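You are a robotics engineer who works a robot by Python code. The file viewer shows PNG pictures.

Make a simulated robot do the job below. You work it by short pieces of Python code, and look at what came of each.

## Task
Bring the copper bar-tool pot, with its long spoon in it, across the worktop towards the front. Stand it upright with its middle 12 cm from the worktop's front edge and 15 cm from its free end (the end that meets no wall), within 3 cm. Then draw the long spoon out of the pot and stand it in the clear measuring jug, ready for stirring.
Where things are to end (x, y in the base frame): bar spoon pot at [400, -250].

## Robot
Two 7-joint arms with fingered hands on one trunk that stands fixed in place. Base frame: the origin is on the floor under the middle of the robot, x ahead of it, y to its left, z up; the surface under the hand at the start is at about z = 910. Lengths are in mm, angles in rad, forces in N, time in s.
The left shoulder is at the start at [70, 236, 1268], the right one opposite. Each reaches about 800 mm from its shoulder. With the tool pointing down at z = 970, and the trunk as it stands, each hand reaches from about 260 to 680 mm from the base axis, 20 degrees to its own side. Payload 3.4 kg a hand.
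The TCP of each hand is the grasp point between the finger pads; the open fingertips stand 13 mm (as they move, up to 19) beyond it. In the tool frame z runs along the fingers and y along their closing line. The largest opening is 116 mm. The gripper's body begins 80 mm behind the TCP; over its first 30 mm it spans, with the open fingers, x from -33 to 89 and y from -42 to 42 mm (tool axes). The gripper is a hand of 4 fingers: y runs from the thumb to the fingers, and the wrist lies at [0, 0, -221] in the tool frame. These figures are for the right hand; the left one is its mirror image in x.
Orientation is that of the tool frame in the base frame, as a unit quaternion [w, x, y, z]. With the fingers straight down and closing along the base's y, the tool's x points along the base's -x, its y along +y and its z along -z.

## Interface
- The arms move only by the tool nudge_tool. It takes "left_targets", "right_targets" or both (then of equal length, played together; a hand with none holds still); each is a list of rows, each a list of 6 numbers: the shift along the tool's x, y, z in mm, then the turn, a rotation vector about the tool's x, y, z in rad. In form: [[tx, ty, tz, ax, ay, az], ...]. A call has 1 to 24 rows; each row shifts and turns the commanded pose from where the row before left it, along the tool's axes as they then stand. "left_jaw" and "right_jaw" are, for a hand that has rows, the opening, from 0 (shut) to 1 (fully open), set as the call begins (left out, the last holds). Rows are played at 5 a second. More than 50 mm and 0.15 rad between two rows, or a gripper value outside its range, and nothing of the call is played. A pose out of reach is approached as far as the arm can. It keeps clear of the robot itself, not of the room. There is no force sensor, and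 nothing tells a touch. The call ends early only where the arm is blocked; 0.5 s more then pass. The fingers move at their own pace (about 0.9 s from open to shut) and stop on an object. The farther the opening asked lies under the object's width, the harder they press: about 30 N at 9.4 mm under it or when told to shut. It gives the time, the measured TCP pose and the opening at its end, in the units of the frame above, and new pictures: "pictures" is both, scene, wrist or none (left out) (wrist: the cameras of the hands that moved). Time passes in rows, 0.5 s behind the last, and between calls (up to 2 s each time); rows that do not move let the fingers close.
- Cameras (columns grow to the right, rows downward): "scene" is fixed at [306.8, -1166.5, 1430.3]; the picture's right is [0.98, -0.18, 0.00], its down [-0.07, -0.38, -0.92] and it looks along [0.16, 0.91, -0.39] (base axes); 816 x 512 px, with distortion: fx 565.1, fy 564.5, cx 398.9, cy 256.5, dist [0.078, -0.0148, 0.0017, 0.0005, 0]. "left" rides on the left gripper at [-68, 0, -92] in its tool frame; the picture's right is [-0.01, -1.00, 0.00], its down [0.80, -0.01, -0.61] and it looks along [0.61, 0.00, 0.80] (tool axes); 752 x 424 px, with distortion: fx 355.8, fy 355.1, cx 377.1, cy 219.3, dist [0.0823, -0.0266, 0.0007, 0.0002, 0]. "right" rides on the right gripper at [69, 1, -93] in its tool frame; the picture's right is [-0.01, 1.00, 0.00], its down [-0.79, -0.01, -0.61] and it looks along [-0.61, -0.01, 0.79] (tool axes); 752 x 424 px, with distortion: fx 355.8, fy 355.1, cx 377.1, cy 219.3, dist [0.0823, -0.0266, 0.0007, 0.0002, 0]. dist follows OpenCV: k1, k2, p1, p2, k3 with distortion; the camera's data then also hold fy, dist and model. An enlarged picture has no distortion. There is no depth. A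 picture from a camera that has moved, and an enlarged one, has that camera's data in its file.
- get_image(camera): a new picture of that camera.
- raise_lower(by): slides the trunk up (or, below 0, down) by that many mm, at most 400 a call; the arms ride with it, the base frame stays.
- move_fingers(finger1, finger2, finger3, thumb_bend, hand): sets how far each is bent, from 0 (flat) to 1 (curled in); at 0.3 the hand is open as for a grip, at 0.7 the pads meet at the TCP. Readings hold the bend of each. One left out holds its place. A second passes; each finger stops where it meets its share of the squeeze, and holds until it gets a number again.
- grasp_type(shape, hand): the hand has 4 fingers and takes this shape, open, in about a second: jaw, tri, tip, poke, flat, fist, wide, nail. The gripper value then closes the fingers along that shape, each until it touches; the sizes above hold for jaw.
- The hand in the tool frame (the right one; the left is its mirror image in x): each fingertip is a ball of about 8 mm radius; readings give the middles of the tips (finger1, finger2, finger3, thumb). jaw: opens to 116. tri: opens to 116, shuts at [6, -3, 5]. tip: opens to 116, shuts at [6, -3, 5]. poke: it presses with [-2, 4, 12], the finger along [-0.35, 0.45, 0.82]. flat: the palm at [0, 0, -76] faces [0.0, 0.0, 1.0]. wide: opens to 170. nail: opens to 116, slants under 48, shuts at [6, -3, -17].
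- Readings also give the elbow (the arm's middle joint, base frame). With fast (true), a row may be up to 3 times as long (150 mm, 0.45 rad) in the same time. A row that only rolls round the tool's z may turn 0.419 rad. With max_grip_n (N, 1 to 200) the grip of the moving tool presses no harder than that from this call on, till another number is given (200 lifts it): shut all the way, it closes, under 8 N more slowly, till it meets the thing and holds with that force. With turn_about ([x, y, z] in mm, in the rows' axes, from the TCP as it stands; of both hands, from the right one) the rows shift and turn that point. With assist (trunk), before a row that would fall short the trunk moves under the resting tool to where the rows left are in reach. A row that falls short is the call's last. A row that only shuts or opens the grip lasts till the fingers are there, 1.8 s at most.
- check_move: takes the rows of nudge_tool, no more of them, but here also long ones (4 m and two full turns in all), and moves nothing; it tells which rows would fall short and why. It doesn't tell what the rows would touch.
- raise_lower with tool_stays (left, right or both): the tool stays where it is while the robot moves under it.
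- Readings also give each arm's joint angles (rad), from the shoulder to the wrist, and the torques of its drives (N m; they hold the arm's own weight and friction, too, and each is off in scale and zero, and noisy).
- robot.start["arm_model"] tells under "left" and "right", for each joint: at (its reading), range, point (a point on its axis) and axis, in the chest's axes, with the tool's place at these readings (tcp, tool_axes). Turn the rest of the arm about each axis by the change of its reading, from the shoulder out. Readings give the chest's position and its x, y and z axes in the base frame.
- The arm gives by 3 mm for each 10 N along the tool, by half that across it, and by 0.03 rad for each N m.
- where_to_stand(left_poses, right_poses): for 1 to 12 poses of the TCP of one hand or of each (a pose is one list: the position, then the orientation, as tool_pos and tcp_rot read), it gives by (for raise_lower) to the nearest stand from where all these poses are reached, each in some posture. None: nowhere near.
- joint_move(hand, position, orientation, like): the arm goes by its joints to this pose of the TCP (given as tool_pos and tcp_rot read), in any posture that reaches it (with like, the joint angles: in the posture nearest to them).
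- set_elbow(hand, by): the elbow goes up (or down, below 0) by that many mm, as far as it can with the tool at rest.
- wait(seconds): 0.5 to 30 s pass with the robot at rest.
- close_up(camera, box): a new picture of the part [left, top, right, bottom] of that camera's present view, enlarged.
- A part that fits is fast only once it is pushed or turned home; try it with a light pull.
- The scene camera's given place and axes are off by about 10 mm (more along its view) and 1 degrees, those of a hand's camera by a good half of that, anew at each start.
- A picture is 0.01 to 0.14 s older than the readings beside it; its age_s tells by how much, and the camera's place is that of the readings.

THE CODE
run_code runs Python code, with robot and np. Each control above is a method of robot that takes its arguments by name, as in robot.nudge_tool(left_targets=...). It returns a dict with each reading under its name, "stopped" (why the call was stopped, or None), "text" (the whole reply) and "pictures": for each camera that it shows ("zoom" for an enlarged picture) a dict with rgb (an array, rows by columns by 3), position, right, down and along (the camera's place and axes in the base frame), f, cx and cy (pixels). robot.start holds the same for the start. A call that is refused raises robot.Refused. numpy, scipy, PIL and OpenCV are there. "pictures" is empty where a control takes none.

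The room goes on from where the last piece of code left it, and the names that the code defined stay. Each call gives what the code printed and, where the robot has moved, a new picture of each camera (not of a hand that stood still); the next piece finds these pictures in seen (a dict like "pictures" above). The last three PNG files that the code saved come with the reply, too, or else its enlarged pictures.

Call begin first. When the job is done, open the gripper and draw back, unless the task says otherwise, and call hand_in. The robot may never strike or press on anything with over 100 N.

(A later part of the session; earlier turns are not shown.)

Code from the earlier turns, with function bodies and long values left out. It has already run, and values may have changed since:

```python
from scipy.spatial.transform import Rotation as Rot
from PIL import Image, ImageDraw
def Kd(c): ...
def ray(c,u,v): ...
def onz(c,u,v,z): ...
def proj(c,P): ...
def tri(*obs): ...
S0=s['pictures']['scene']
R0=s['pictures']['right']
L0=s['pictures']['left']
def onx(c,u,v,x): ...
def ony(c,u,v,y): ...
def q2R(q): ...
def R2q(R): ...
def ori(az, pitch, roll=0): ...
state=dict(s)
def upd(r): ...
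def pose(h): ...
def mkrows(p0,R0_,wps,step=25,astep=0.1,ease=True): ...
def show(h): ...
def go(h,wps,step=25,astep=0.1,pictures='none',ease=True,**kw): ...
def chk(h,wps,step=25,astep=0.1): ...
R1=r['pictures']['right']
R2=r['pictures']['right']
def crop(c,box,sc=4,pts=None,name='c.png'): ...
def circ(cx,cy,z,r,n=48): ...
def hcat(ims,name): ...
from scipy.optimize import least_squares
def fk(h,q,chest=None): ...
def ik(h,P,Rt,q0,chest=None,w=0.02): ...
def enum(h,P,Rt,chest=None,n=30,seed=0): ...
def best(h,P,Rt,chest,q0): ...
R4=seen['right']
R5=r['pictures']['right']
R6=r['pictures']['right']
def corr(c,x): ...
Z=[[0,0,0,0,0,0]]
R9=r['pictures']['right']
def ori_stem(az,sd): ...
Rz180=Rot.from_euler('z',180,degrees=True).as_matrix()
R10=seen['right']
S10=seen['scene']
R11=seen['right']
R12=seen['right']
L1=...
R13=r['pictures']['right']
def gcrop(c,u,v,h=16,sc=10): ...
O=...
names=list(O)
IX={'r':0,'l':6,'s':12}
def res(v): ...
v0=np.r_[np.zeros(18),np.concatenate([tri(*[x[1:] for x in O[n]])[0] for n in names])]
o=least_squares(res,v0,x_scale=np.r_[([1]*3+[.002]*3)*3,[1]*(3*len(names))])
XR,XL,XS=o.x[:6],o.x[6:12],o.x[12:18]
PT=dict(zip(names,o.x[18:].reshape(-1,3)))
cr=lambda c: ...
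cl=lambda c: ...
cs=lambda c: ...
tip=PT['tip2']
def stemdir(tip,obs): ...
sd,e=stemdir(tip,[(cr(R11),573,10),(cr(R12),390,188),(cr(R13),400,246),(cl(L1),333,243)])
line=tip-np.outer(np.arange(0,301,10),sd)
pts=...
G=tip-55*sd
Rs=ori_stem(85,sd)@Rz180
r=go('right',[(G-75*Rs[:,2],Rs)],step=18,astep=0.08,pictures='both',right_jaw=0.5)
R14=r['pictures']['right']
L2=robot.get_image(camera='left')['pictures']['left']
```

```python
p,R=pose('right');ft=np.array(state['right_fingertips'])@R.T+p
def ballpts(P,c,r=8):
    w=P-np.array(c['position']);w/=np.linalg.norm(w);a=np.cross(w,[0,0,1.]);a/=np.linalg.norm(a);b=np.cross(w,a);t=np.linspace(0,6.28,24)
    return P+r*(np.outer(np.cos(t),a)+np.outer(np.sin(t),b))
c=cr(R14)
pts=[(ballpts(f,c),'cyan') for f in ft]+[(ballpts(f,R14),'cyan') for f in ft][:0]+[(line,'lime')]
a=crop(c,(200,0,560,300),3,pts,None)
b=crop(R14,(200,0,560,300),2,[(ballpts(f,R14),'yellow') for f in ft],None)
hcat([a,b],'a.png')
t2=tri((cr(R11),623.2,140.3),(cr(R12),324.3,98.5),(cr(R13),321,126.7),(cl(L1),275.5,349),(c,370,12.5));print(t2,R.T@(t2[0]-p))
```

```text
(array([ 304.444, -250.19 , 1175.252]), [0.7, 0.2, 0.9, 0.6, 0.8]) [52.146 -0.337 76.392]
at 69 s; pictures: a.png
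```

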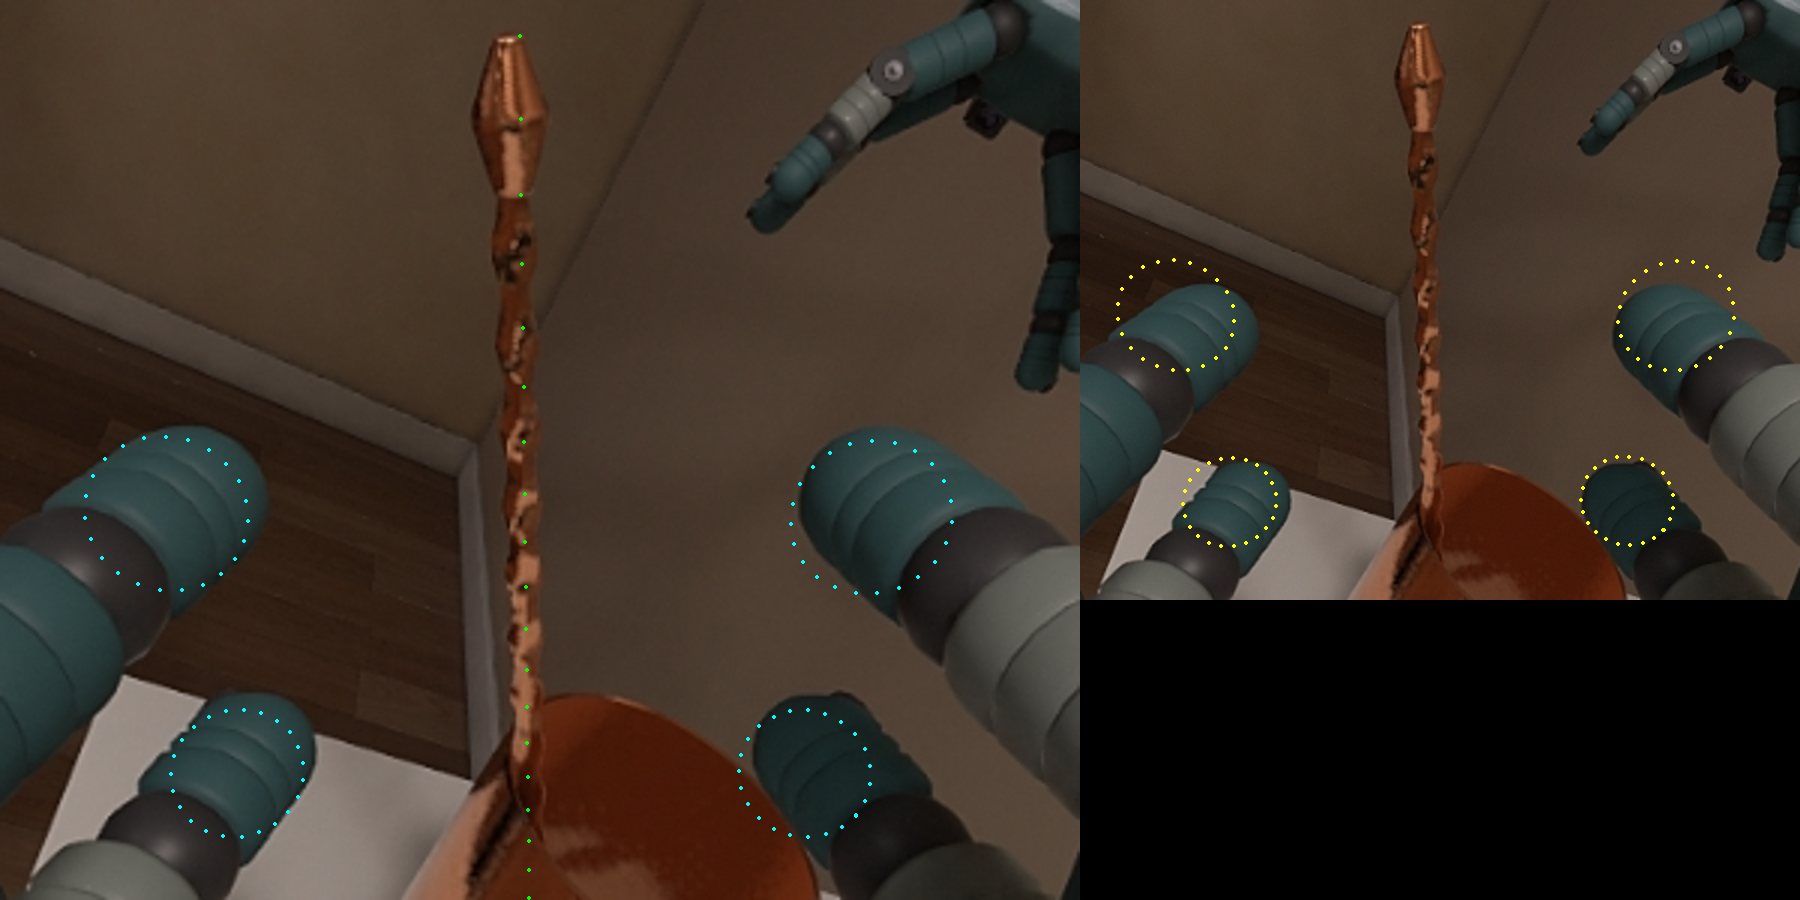

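```python
tip=t2[0];G=tip-55*sd
Pg=G-4.5*Rs[:,2]-2.0*Rs[:,1]
r=go('right',[(Pg,Rs)],step=10,pictures='both');R15=r['pictures']['right']
p,R=pose('right');print('stem in tool',R.T@(G-p),R.T@sd)
def lz(box,name='l.png'):
    z=robot.close_up(camera='left',box=box)['pictures']['zoom'];Image.fromarray(z['rgb'][::-1,::-1]).save(name);return z
lz([240,230,420,380])
```

```text
right pos [ 330.1 -254.5 1124.1] z [0.071 0.997 0.04 ] x [-0.457 -0.003  0.889] w 57.5 elbow [93.6, -508.6, 1326.8] q [0.62, 1.557, -1.386, 1.77, 0.077, 1.335, 1.88] chest [3.1, -1.0, 1349.9]
stem in tool [2.209 0.339 4.552] [ 1.    -0.002 -0.001]
at 72 s; pictures: scene, right, l.png
```

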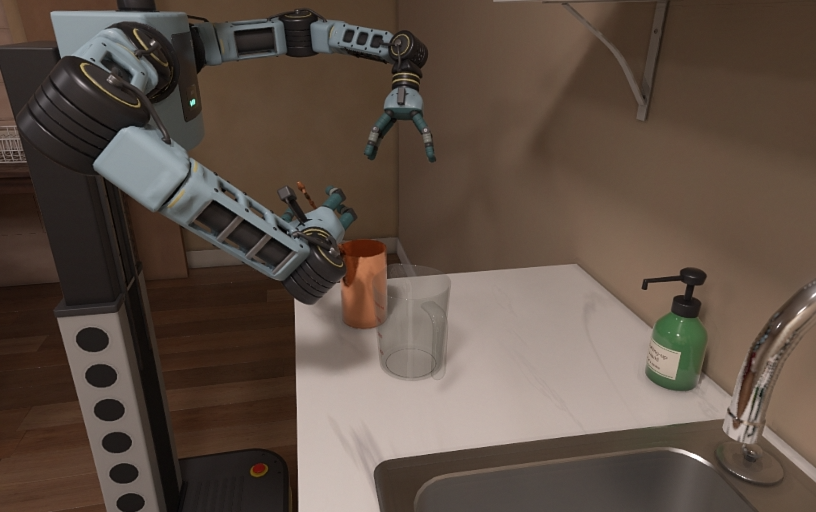

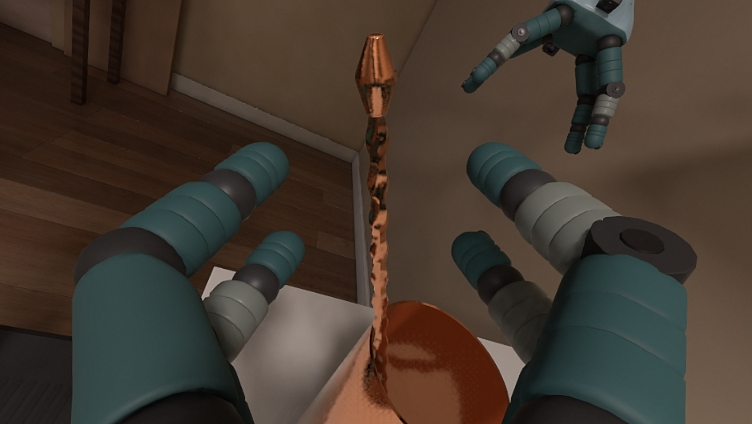

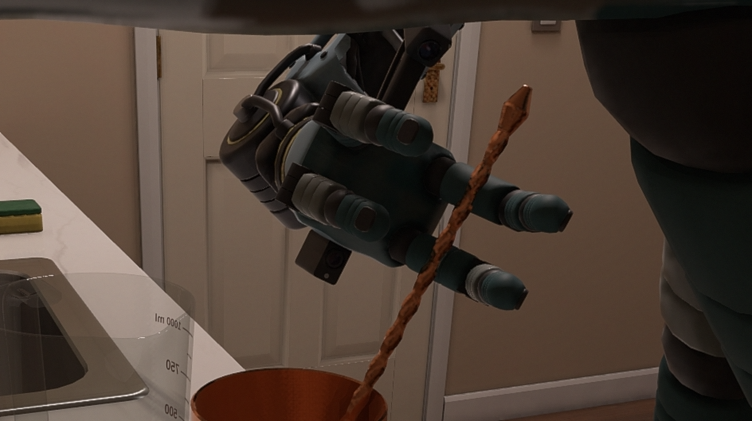

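```python
r=upd(robot.nudge_tool(right_targets=Z*3,right_jaw=0.14,max_grip_n=15));print(r['right_fingertips'],r['right_grip_width'])
lz([240,230,420,380],'l0.png')
r=upd(robot.nudge_tool(right_targets=Z*5,right_jaw=0.0,max_grip_n=15,pictures='both'));print(r['right_fingertips'],r['right_grip_width']);show('right')
R16=r['pictures']['right']
lz([240,230,420,380])
```

```text
[[18.8, 16.7, 3.4], [-18.7, 16.0, 5.3], [-18.4, -15.1, 5.4], [16.8, -15.7, 5.5]] 15.6
[[18.4, 5.9, 2.7], [-18.4, 5.1, 2.9], [-19.4, -2.1, 2.9], [18.2, -3.6, 2.5]] 0.9
right pos [ 329.9 -254.7 1124.1] z [0.071 0.997 0.04 ] x [-0.457 -0.003  0.889] w 0.9 elbow [93.6, -508.6, 1326.8] q [0.62, 1.559, -1.386, 1.77, 0.077, 1.335, 1.881] chest [3.0, -1.0, 1349.9]
at 75 s; pictures: scene, right, l0.png, l.png
```

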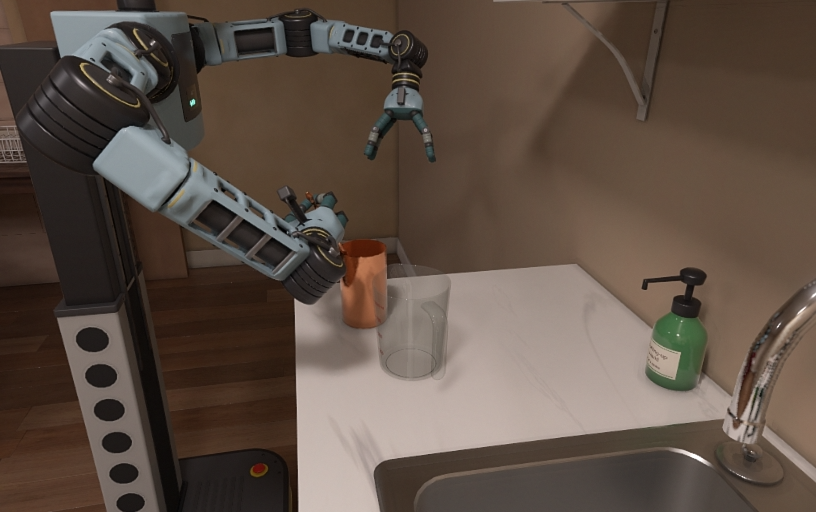

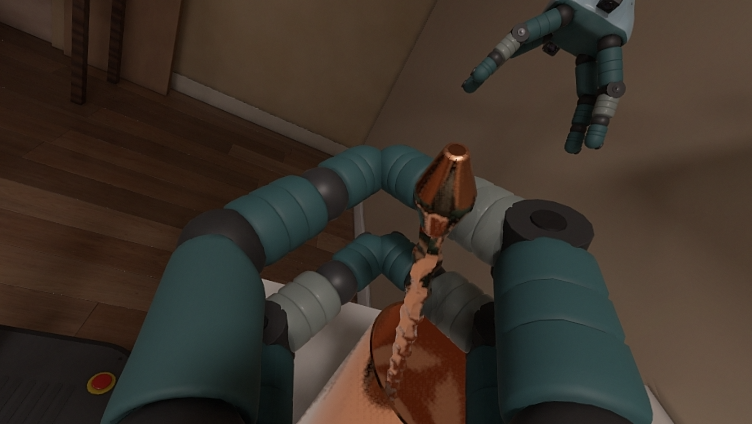

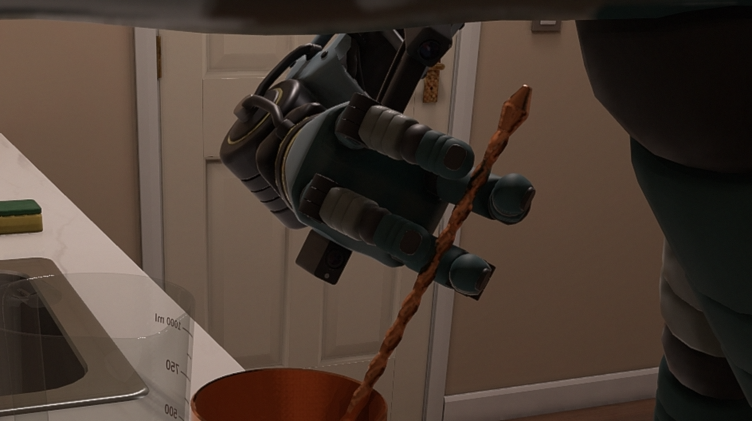

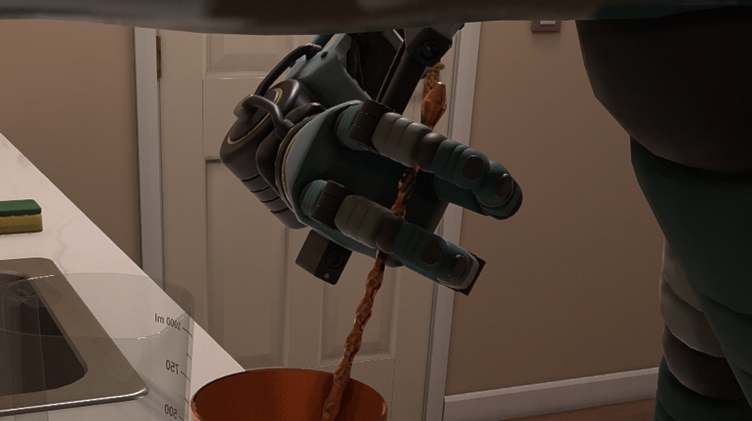

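```python
r=upd(robot.nudge_tool(right_targets=Z*4,right_jaw=0.55,pictures='wrist'));R17=r['pictures']['right']
L3=robot.get_image(camera='left')['pictures']['left']
Image.fromarray(R17['rgb']).save('r17.png')
p,R=pose('right')
r=go('right',[(p-100*R[:,2],None)],step=12,pictures='both');R18=r['pictures']['right']
L4=robot.get_image(camera='left')['pictures']['left']
Image.fromarray(L4['rgb']).save('l.png')
```

```text
right pos [ 321.7 -352.9 1121.9] z [0.071 0.997 0.04 ] x [-0.457 -0.003  0.889] w 63.4 elbow [94.2, -510.2, 1322.0] q [0.592, 1.55, -1.375, 1.435, 0.073, 1.663, 1.888] chest [3.0, -1.3, 1349.9]
at 79 s; pictures: scene, right, r17.png, l.png
```

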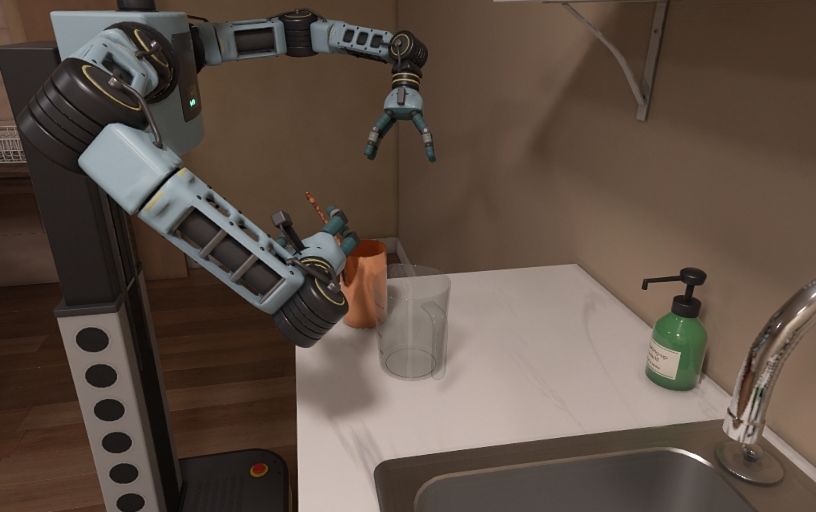

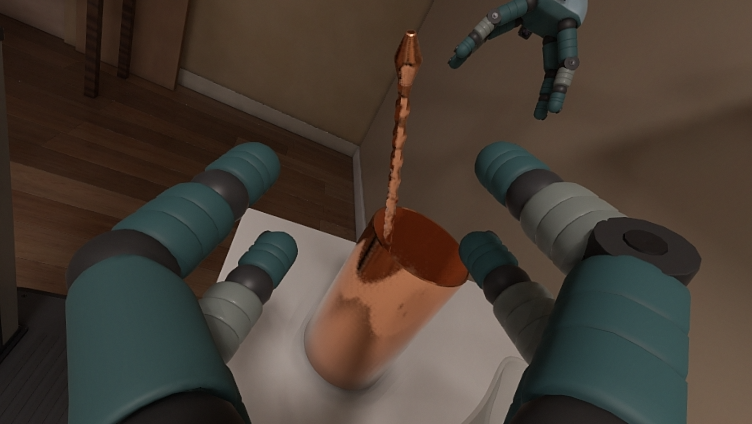

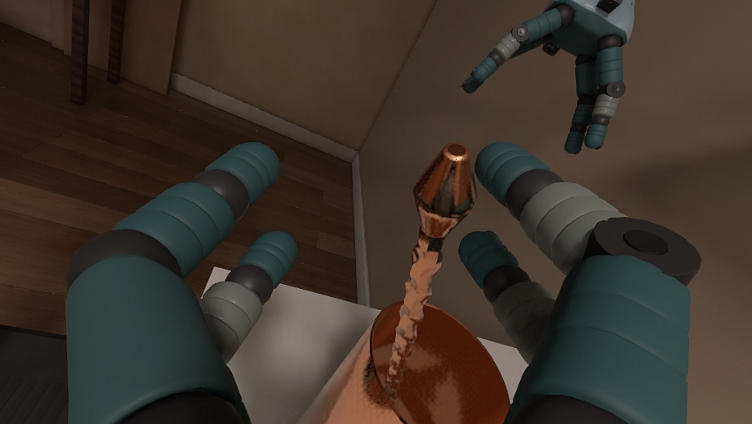

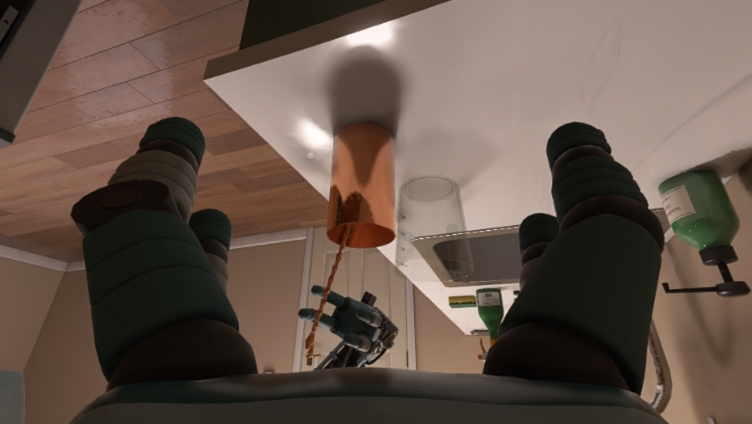

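```python
t3=tri((cr(R17),456.5,150.5),(cr(R18),412,33),(cl(L4),308.5,350));print(t3)
tip=t3[0]
sd,e=stemdir(tip,[(cr(R17),396,378),(cr(R18),387.5,235),(cl(L4),342,245)]);print(sd,e,np.degrees(np.arccos(sd[2])))
r=go('right',[([315,-390,1160],ori(80,0,180))],step=15)
ims=[]
for sh in ('tri','tip','nail','jaw'):
    r=upd(robot.grasp_type(shape=sh,hand='right'));print(sh,r['right_fingertips'],r['right_grip_width'])
    for j in (0.3,0.12,0.04,0.0):
        r=upd(robot.nudge_tool(right_targets=Z*2,right_jaw=j,max_grip_n=10,pictures='wrist'));print('  ',j,r['right_fingertips'],r['right_grip_width'],r['right_bend'])
        if j in(0.12,0.0): ims.append(Image.fromarray(r['pictures']['right']['rgb']).crop((180,90,580,400)))
hcat(ims[0::2],'a.png');hcat(ims[1::2],'b.png')
```

```text
(array([ 317.659, -297.081, 1172.427]), [2.1, 0.4, 1.9])
[-0.415 -0.259  0.872] [ 0.002 -0.001  0.001] 29.288889711015607
right pos [ 316.4 -389.9 1158.6] z [ 0.167  0.986 -0.004] x [-0.002  0.004  1.   ] w 63.4 elbow [70.9, -510.1, 1364.3] q [0.571, 1.716, -1.349, 1.484, 0.147, 1.674, 2.382] chest [2.8, -1.3, 1349.9]
tri [[18.3, 65.1, 5.2], [-19.0, 64.3, 4.4], [-18.9, -65.1, 5.5], [18.6, -66.3, 4.2]] 115.4
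   0.3 [[19.3, 25.2, 4.2], [-19.3, 25.2, 4.6], [-19.2, -25.0, 5.6], [18.8, -26.0, 4.6]] 34.0 [0.58, 0.58, 0.58, 0.58]
   0.12 [[19.1, 15.8, 5.5], [-19.6, 15.6, 4.9], [-19.3, -15.0, 4.8], [18.3, -15.3, 3.9]] 13.7 [0.65, 0.65, 0.65, 0.65]
   0.04 [[19.0, 8.0, 3.6], [-19.1, 7.7, 3.6], [-18.8, -8.0, 3.8], [19.1, -8.9, 3.6]] 5.1 [0.7, 0.7, 0.7, 0.68]
   0.0 [[19.1, 6.3, 4.2], [-18.9, 5.1, 4.9], [-19.2, -4.8, 4.2], [19.3, -5.1, 3.5]] 0.2 [0.71, 0.71, 0.71, 0.7]
tip [[18.4, 62.4, 6.5], [-19.3, 59.0, 7.0], [-19.4, -62.2, 6.0], [18.6, -61.0, 6.1]] 114.8
   0.3 [[19.1, 25.1, 5.0], [-18.5, 24.8, 5.1], [-18.7, -25.0, 5.5], [18.7, -24.9, 4.9]] 32.7 [0.58, 0.58, 0.58, 0.59]
   0.12 [[19.0, 13.0, 4.2], [-19.4, 13.0, 4.1], [-19.3, -13.2, 4.0], [19.0, -13.7, 4.7]] 11.8 [0.67, 0.67, 0.66, 0.66]
   0.04 [[19.0, 8.3, 4.7], [-19.2, 8.7, 4.1], [-19.1, -9.8, 4.1], [19.7, -10.6, 5.2]] 3.9 [0.7, 0.69, 0.69, 0.69]
   0.0 [[18.3, 6.4, 4.6], [-18.4, 6.1, 5.4], [-18.9, -4.8, 5.3], [19.3, -4.7, 5.2]] 0.1 [0.71, 0.71, 0.71, 0.7]
nail [[19.2, 59.9, 5.8], [-19.4, 59.9, 6.2], [-18.8, -60.7, 6.4], [19.0, -63.5, 4.9]] 113.5
   0.3 [[18.8, 24.3, -17.2], [-18.7, 24.4, -16.8], [-18.9, -25.6, -16.6], [18.9, -24.7, -16.6]] 34.2 [0.62, 0.62, 0.62, 0.48]
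   0.12 [[19.5, 15.2, -16.8], [-19.4, 14.9, -17.0], [-19.2, -15.0, -16.7], [20.0, -14.8, -16.7]] 13.3 [0.71, 0.71, 0.71, 0.48]
   0.04 [[19.1, 11.5, -16.9], [-19.4, 10.0, -17.2], [-19.3, -11.5, -17.0], [19.0, -11.1, -16.9]] 4.8 [0.73, 0.74, 0.74, 0.49]
   0.0 [[18.4, 6.1, -18.3], [-19.0, 4.8, -18.3], [-18.7, -4.7, -18.2], [19.2, -5.5, -17.3]] 0.1 [0.77, 0.77, 0.77, 0.55]
jaw [[18.8, 61.6, 5.6], [-19.7, 61.3, 5.7], [-18.7, -61.5, 5.3], [18.8, -64.5, 5.3]] 114.8
   0.3 [[18.7, 24.6, 3.7], [-19.1, 24.6, 4.8], [-19.0, -25.0, 4.3], [18.9, -24.4, 3.6]] 34.3 [0.58, 0.58, 0.58, 0.58]
   0.12 [[19.0, 13.5, 4.2], [-19.0, 13.8, 4.3], [-19.3, -14.6, 3.8], [18.5, -15.6, 5.1]] 14.0 [0.66, 0.66, 0.66, 0.65]
   0.04 [[18.7, 5.8, 2.0], [-19.0, 6.0, 2.9], [-19.3, -7.7, 3.3], [18.5, -6.8, 2.5]] 5.1 [0.71, 0.71, 0.71, 0.69]
   0.0 [[19.6, 5.7, 4.3], [-19.6, 5.5, 4.1], [-18.9, -6.1, 4.4], [18.3, -5.5, 4.6]] 0.1 [0.71, 0.71, 0.71, 0.7]
at 107 s; pictures: scene, right, a.png, b.png
```

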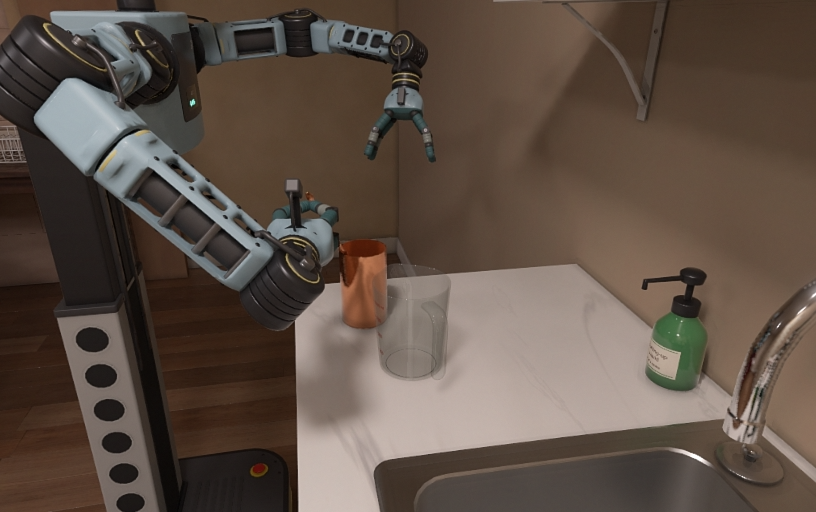

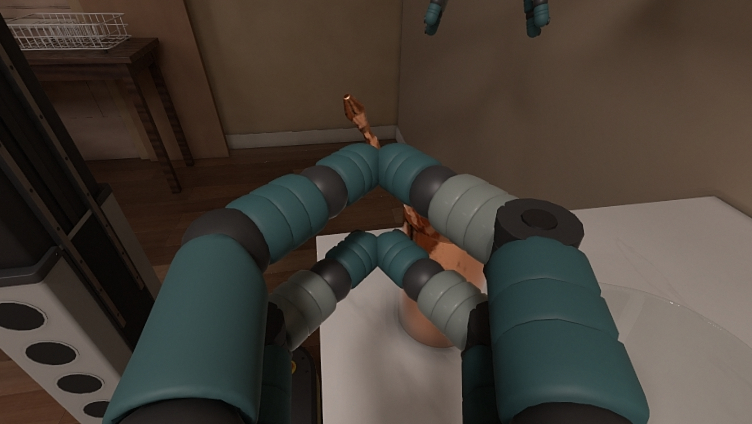

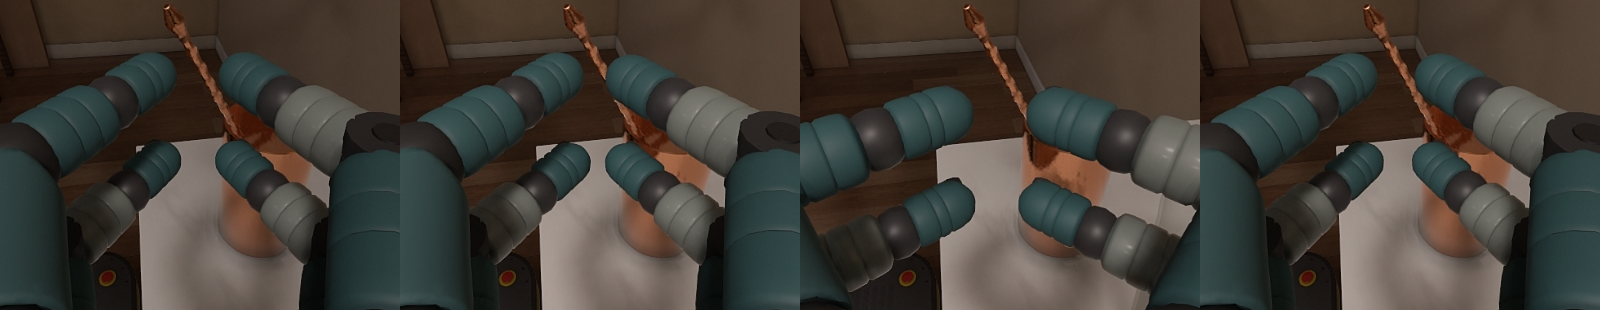

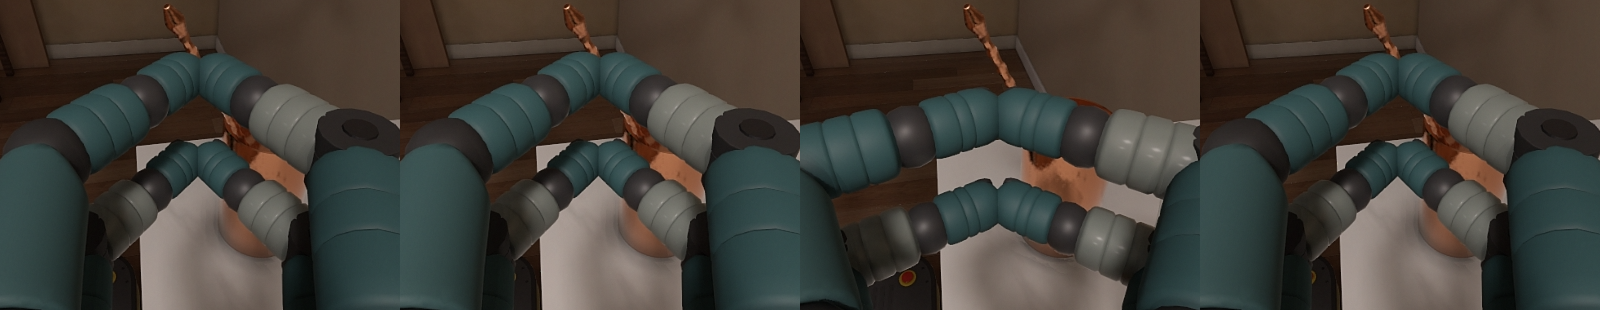

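```python
r=upd(robot.grasp_type(shape='nail',hand='right'))
r=upd(robot.nudge_tool(right_targets=Z*5,right_jaw=0.10,max_grip_n=5));print(r['right_fingertips'],r['right_grip_width'])
z=robot.close_up(camera='right',box=[300,160,460,330])['pictures']['zoom'];Image.fromarray(np.clip(z['rgb']*1.7,0,255).astype('uint8')).save('a.png')
z=robot.close_up(camera='left',box=[290,290,410,375])['pictures']['zoom'];Image.fromarray(np.clip(z['rgb'][::-1,::-1]*2.0,0,255).astype('uint8')).save('l.png')
```

```text
[[19.1, 14.3, -17.7], [-19.1, 14.4, -18.2], [-19.5, -14.1, -16.3], [18.0, -12.8, -16.7]] 11.2
at 111 s; pictures: scene, right, a.png, l.png
```

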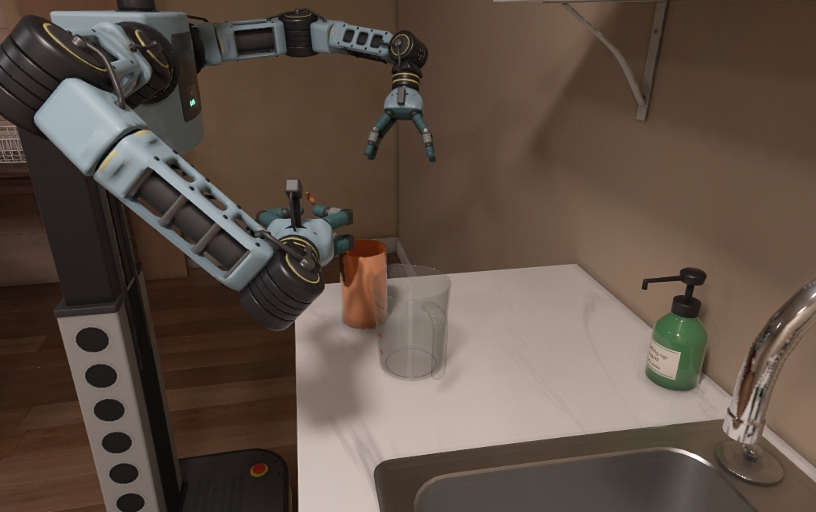

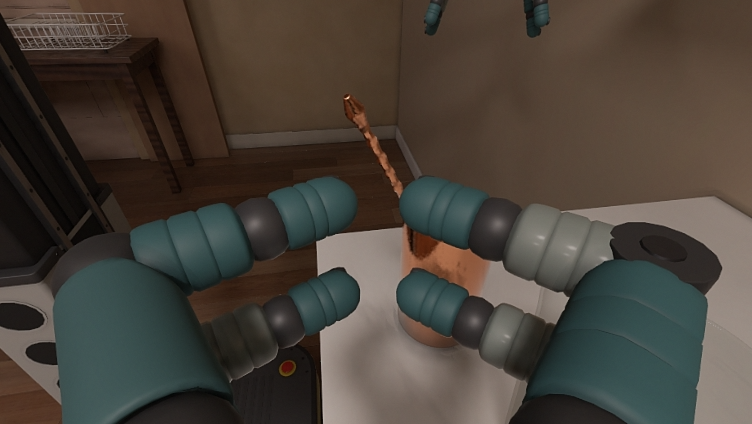

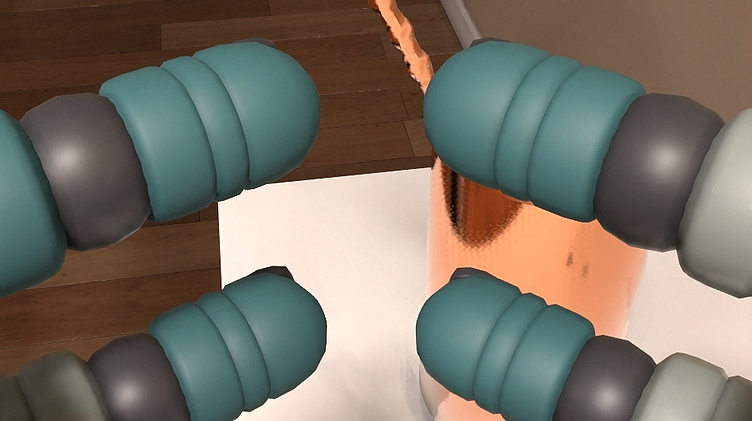

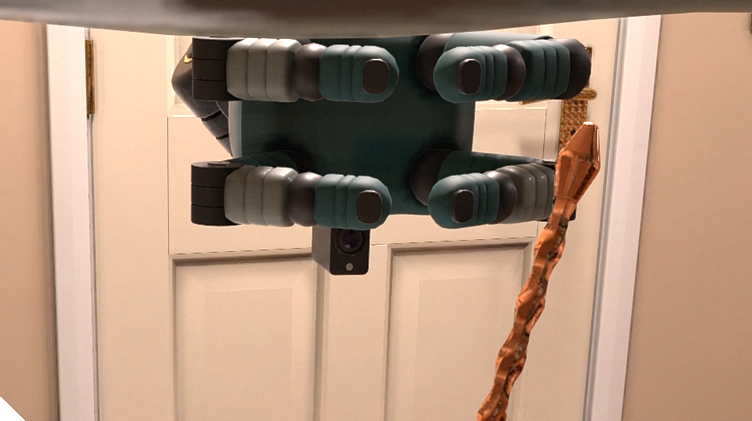

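```python
R19=seen['right']
hcat([gcrop(R17,456.5,150.5),gcrop(R18,412,33),gcrop(R19,347,97),gcrop(L4,308.5,350)],'a.png')
t3=tri((cr(R17),456.5,150.5),(cr(R18),412,33),(cr(R19),347,97),(cl(L4),308.5,350));print(t3);tip=t3[0]
sd,e=stemdir(tip,[(cr(R17),396,378),(cr(R18),387.5,235),(cr(R19),399,192),(cl(L4),342,245)]);print(sd,e,np.degrees(np.arccos(sd[2])))
G=tip-55*sd;Rs=ori_stem(78,sd)@Rz180;print(G,Rs,G-221*Rs[:,2])
chk('right',[(G-55*Rs[:,2],Rs),(G+16*Rs[:,2],Rs)])
r=go('right',[(G-55*Rs[:,2],Rs)],step=15,astep=0.07,pictures='both',right_jaw=0.3);R20=r['pictures']['right']
lz([240,230,420,380])
```

```text
(array([ 316.461, -299.223, 1172.615]), [2.2, 0.9, 0.8, 1.9])
[-0.409 -0.236  0.882] [ 0.002  0.01  -0.007  0.006] 28.168879911660937
[ 338.938 -286.226 1124.129] [[-0.409  0.909  0.083]
 [-0.236 -0.193  0.952]
 [ 0.882  0.37   0.294]] [ 320.598 -496.68  1059.216]
every row is in reach
right fingertips at the last pose, as now bent (base frame): [[343.0, -295.0, 1146.0], [359.0, -287.0, 1113.0], [333.0, -281.0, 1103.0], [319.0, -290.0, 1136.0]]
right pos [ 334.7 -339.8 1109.3] z [0.088 0.951 0.298] x [-0.412 -0.238  0.88 ] w 33.4 elbow [117.3, -498.5, 1273.6] q [0.517, 1.342, -1.379, 1.267, 0.225, 1.819, 1.902] chest [3.2, -1.2, 1349.9]
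at 114 s; pictures: scene, right, a.png, l.png
```

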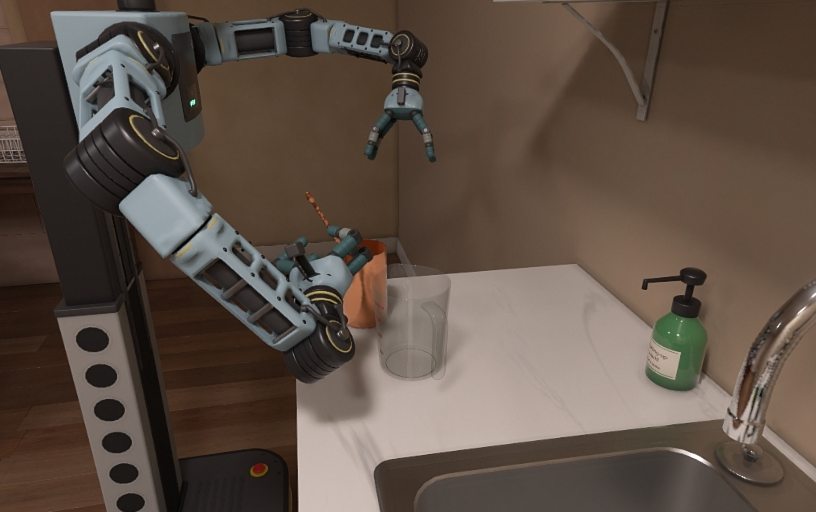

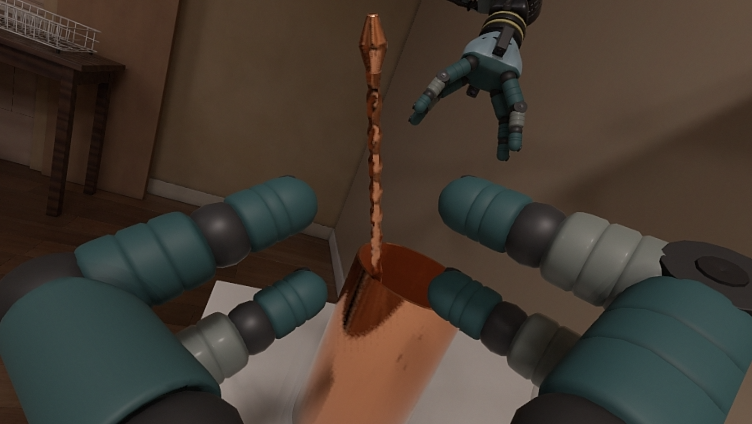

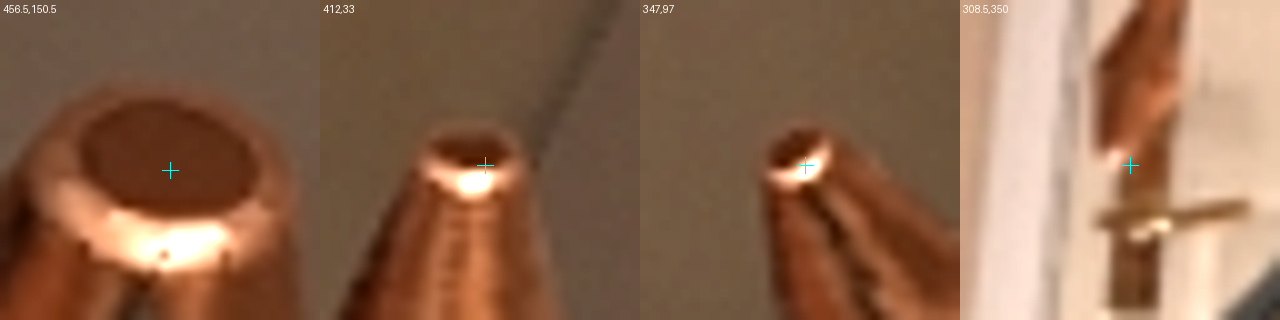

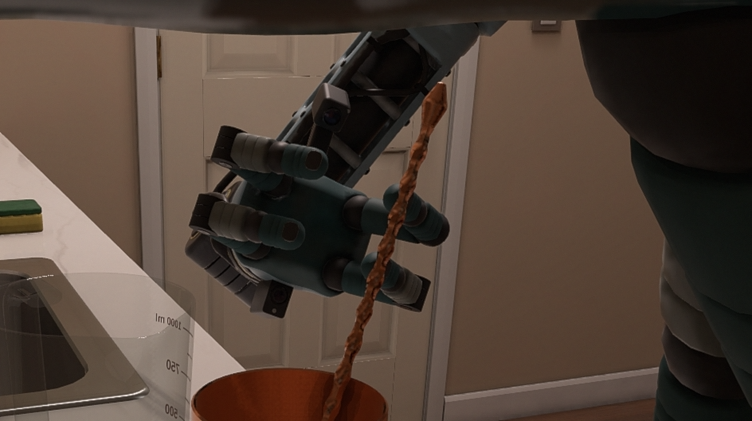

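```python
t3=tri((cr(R17),456.5,149.5),(cr(R18),410.3,31.7),(cr(R19),346.2,95.7),(cl(L4),306.5,349.5),(cr(R20),373,15.5));print(t3);tip=t3[0]
sd,e=stemdir(tip,[(cr(R17),396,378),(cr(R18),387.5,235),(cr(R19),399,192),(cl(L4),342,245),(cr(R20),377,262)]);print(sd,e)
G=tip-55*sd;Rs=ori_stem(78,sd)@Rz180
Pg=G+16*Rs[:,2]-1.0*Rs[:,1]
r=go('right',[(Pg,Rs)],step=9,pictures='both');R21=r['pictures']['right']
p,R=pose('right');print('stem in tool',R.T@(G-p),R.T@sd)
r=upd(robot.nudge_tool(right_targets=Z*4,right_jaw=0.13,max_grip_n=5,pictures='both'));R21=r['pictures']['right'];print(r['right_fingertips'],r['right_grip_width'])
LZ=lz([265,255,385,365])
```

```text
(array([ 316.233, -297.313, 1172.637]), [1.1, 0.9, 0.8, 0.9, 0.9])
[-0.414 -0.226  0.882] [ 0.001  0.007 -0.01   0.007  0.009]
right pos [ 339.2 -269.7 1127. ] z [0.078 0.956 0.281] x [-0.411 -0.226  0.883] w 33.4 elbow [113.8, -499.6, 1290.6] q [0.529, 1.403, -1.353, 1.571, 0.215, 1.566, 1.885] chest [3.2, -0.9, 1349.9]
stem in tool [  0.986   1.58  -15.353] [ 1.    -0.004 -0.   ]
[[18.9, 16.0, -16.9], [-18.7, 16.9, -17.3], [-19.2, -14.7, -17.1], [18.6, -16.4, -16.9]] 15.5
at 118 s; pictures: scene, right, l.png
```

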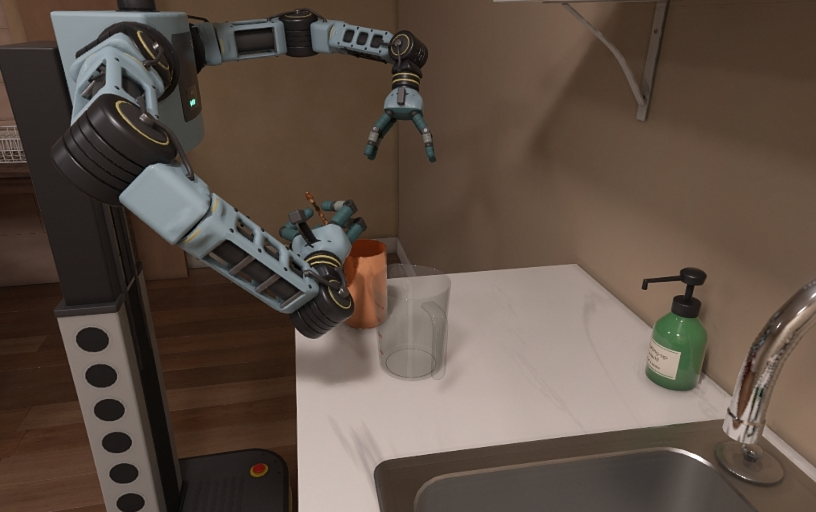

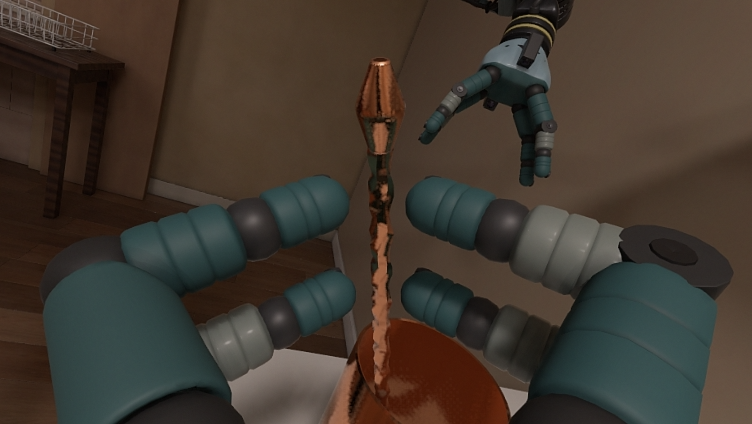

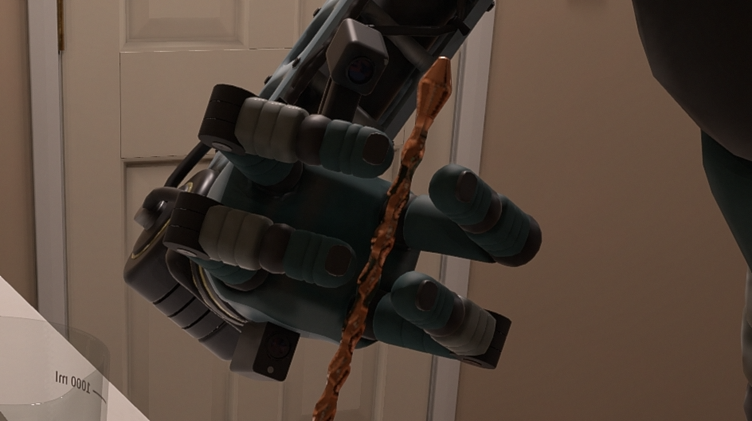

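```python
r=upd(robot.nudge_tool(right_targets=[[0,1.0,0,0,0,0]]+Z))
r=upd(robot.nudge_tool(right_targets=Z*8,right_jaw=0.02,max_grip_n=5,pictures='both'));R22=r['pictures']['right'];print(r['right_fingertips'],r['right_grip_width']);show('right')
LZ=lz([265,255,385,365])
```

```text
[[19.0, 8.5, -18.1], [-19.9, 9.8, -18.6], [-18.9, -8.7, -18.0], [17.6, -9.6, -17.6]] 4.4
right pos [ 340.  -268.8 1128.5] z [0.08  0.956 0.283] x [-0.411 -0.227  0.883] w 4.4 elbow [114.0, -500.5, 1288.4] q [0.531, 1.403, -1.351, 1.571, 0.215, 1.566, 1.888] chest [3.2, -0.9, 1349.9]
at 120 s; pictures: scene, right, l.png
```

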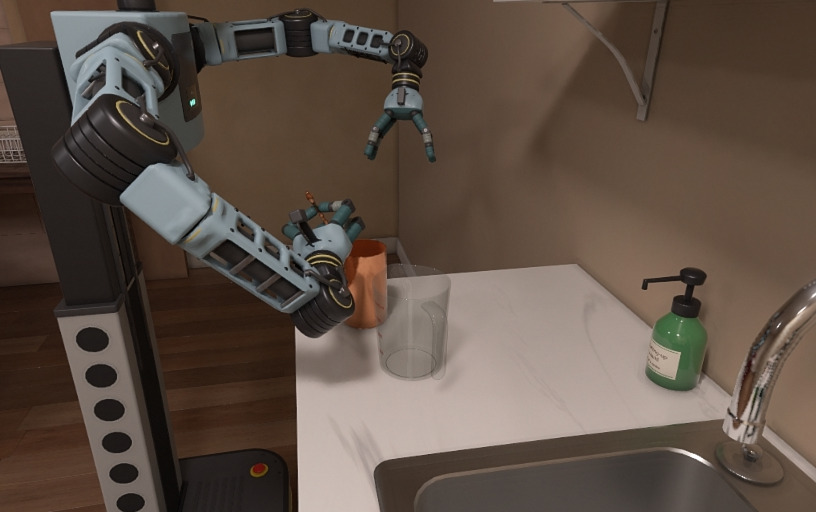

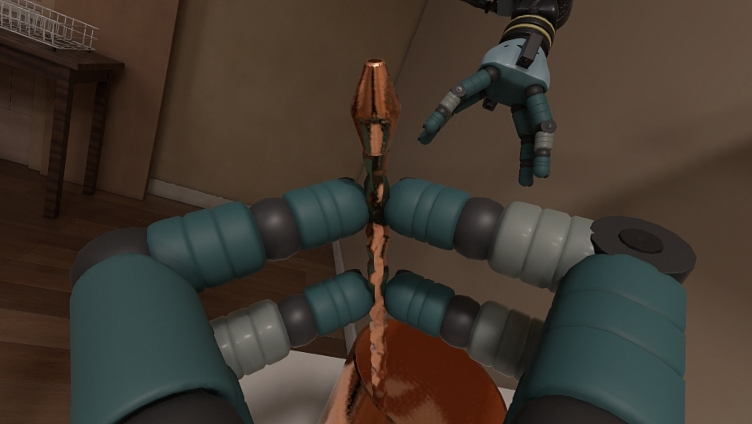

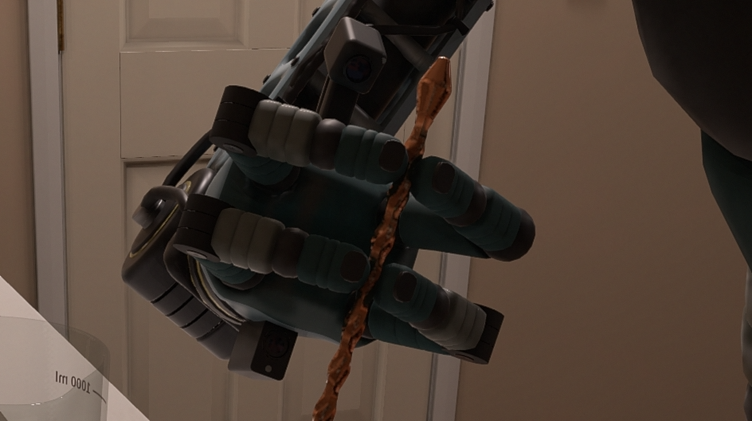

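```python
def knob(c):
    a=c['rgb'].astype(float)[20:170,320:440];m=(a[...,0]>1.55*a[...,1])&(a[...,0]>1.9*a[...,2])&(a[...,0]>45)
    ys,xs=np.nonzero(m);return len(ys),round(xs.mean()+320,1),round(ys.mean()+20,1),ys.min()+20
p,R=pose('right');pG,RG=p.copy(),R.copy()
lean=np.array([sd[0],sd[1],0]);lean/=np.linalg.norm(lean)
print(knob(R22))
r=go('right',[(p+14*sd-3*lean,None)],step=4,pictures='wrist');print(knob(r['pictures']['right']),r['right_fingertips'])
for i in range(3):
    upd(robot.wait(seconds=2));c=robot.get_image(camera='right')['pictures']['right'];print(knob(c),state['right_grip_width'],state['right_fingertips'])
LZ=lz([265,255,385,365])
```

```text
(2521, np.float64(375.3), np.float64(101.9), np.int64(59))
right pos [ 336.2 -270.7 1139.5] z [0.079 0.956 0.282] x [-0.41  -0.227  0.883] w 4.4 elbow [107.4, -507.5, 1300.0] q [0.532, 1.443, -1.344, 1.616, 0.225, 1.559, 1.895] chest [3.2, -1.0, 1349.9]
(2489, np.float64(375.5), np.float64(101.3), np.int64(59)) [[19.0, 8.5, -18.1], [-19.0, 9.0, -18.1], [-18.9, -8.7, -18.0], [17.6, -9.6, -17.6]]
(2530, np.float64(374.8), np.float64(102.2), np.int64(59)) 4.3 [[19.0, 8.5, -18.1], [-18.5, 10.0, -17.3], [-18.9, -8.7, -18.0], [17.6, -9.6, -17.6]]
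(2446, np.float64(375.9), np.float64(101.2), np.int64(59)) 4.3 [[19.0, 8.5, -18.1], [-19.5, 9.2, -18.5], [-18.9, -8.7, -18.0], [17.6, -9.6, -17.6]]
(2490, np.float64(375.5), np.float64(101.6), np.int64(59)) 4.3 [[19.0, 8.5, -18.1], [-19.5, 9.2, -18.5], [-18.9, -8.7, -18.0], [17.6, -9.6, -17.6]]
at 128 s; pictures: scene, right, l.png
```

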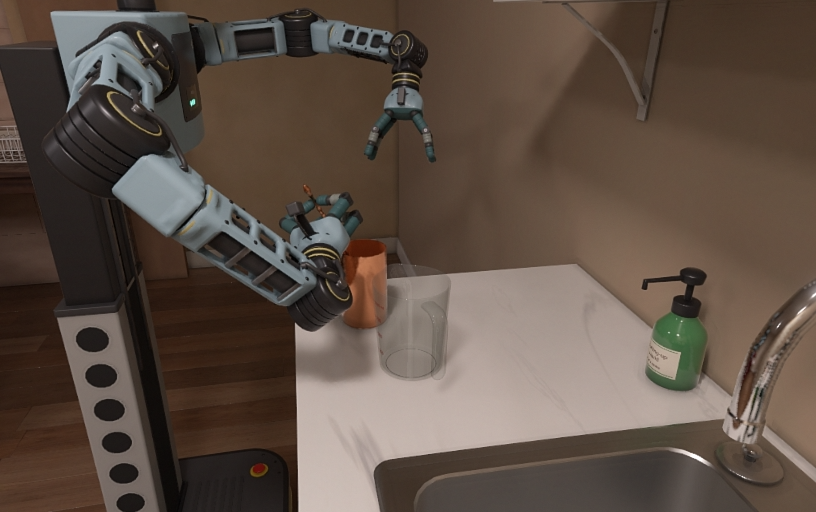

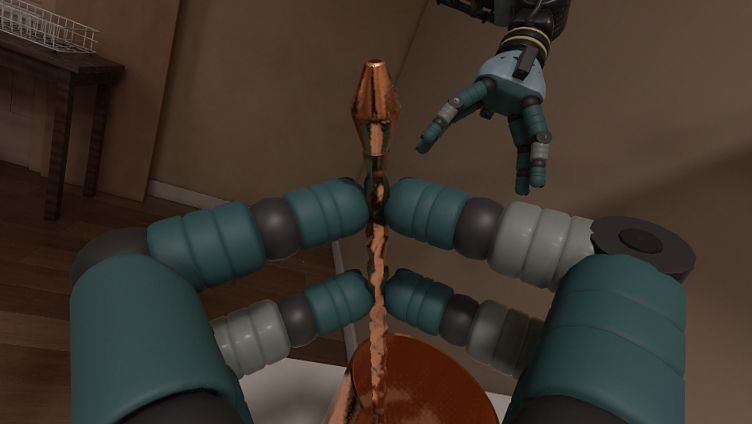

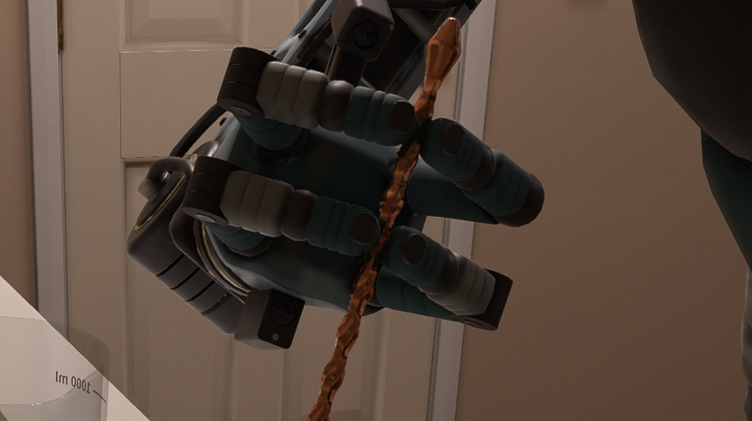

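```python
Bt=np.array([-240,0,-17.])
def bowl(): p,R=pose('right');return p+R@Bt
def bpath(B1,R1,n=6):
    p,R=pose('right');B0=p+R@Bt;rv=Rot.from_matrix(R.T@R1).as_rotvec();w=[]
    for t in (1-np.cos(np.linspace(0,np.pi,n+1)[1:]))/2:
        Rn=R@Rot.from_rotvec(rv*t).as_matrix();w.append((B0+(np.array(B1)-B0)*t-Rn@Bt,Rn))
    return w
print(bowl())
Rv=ori(78,0,180)
r=go('right',bpath([406,-251,938],Rv,18),step=50,astep=0.14,pictures='both');print(knob(r['pictures']['right']),bowl())
LZ=lz([240,100,500,380])
```

```text
[ 433.393 -232.36   922.813]
right pos [ 410.6 -234.3 1178.5] z [ 0.208  0.978 -0.003] x [0.003 0.003 1.   ] w 4.2 elbow [97.5, -506.9, 1327.1] q [0.688, 1.541, -1.206, 1.833, 0.101, 1.096, 2.583] chest [3.3, -1.0, 1349.9]
(2114, np.float64(376.4), np.float64(103.4), np.int64(61)) [ 406.275 -251.569  938.558]
at 132 s; pictures: scene, right, l.png
```

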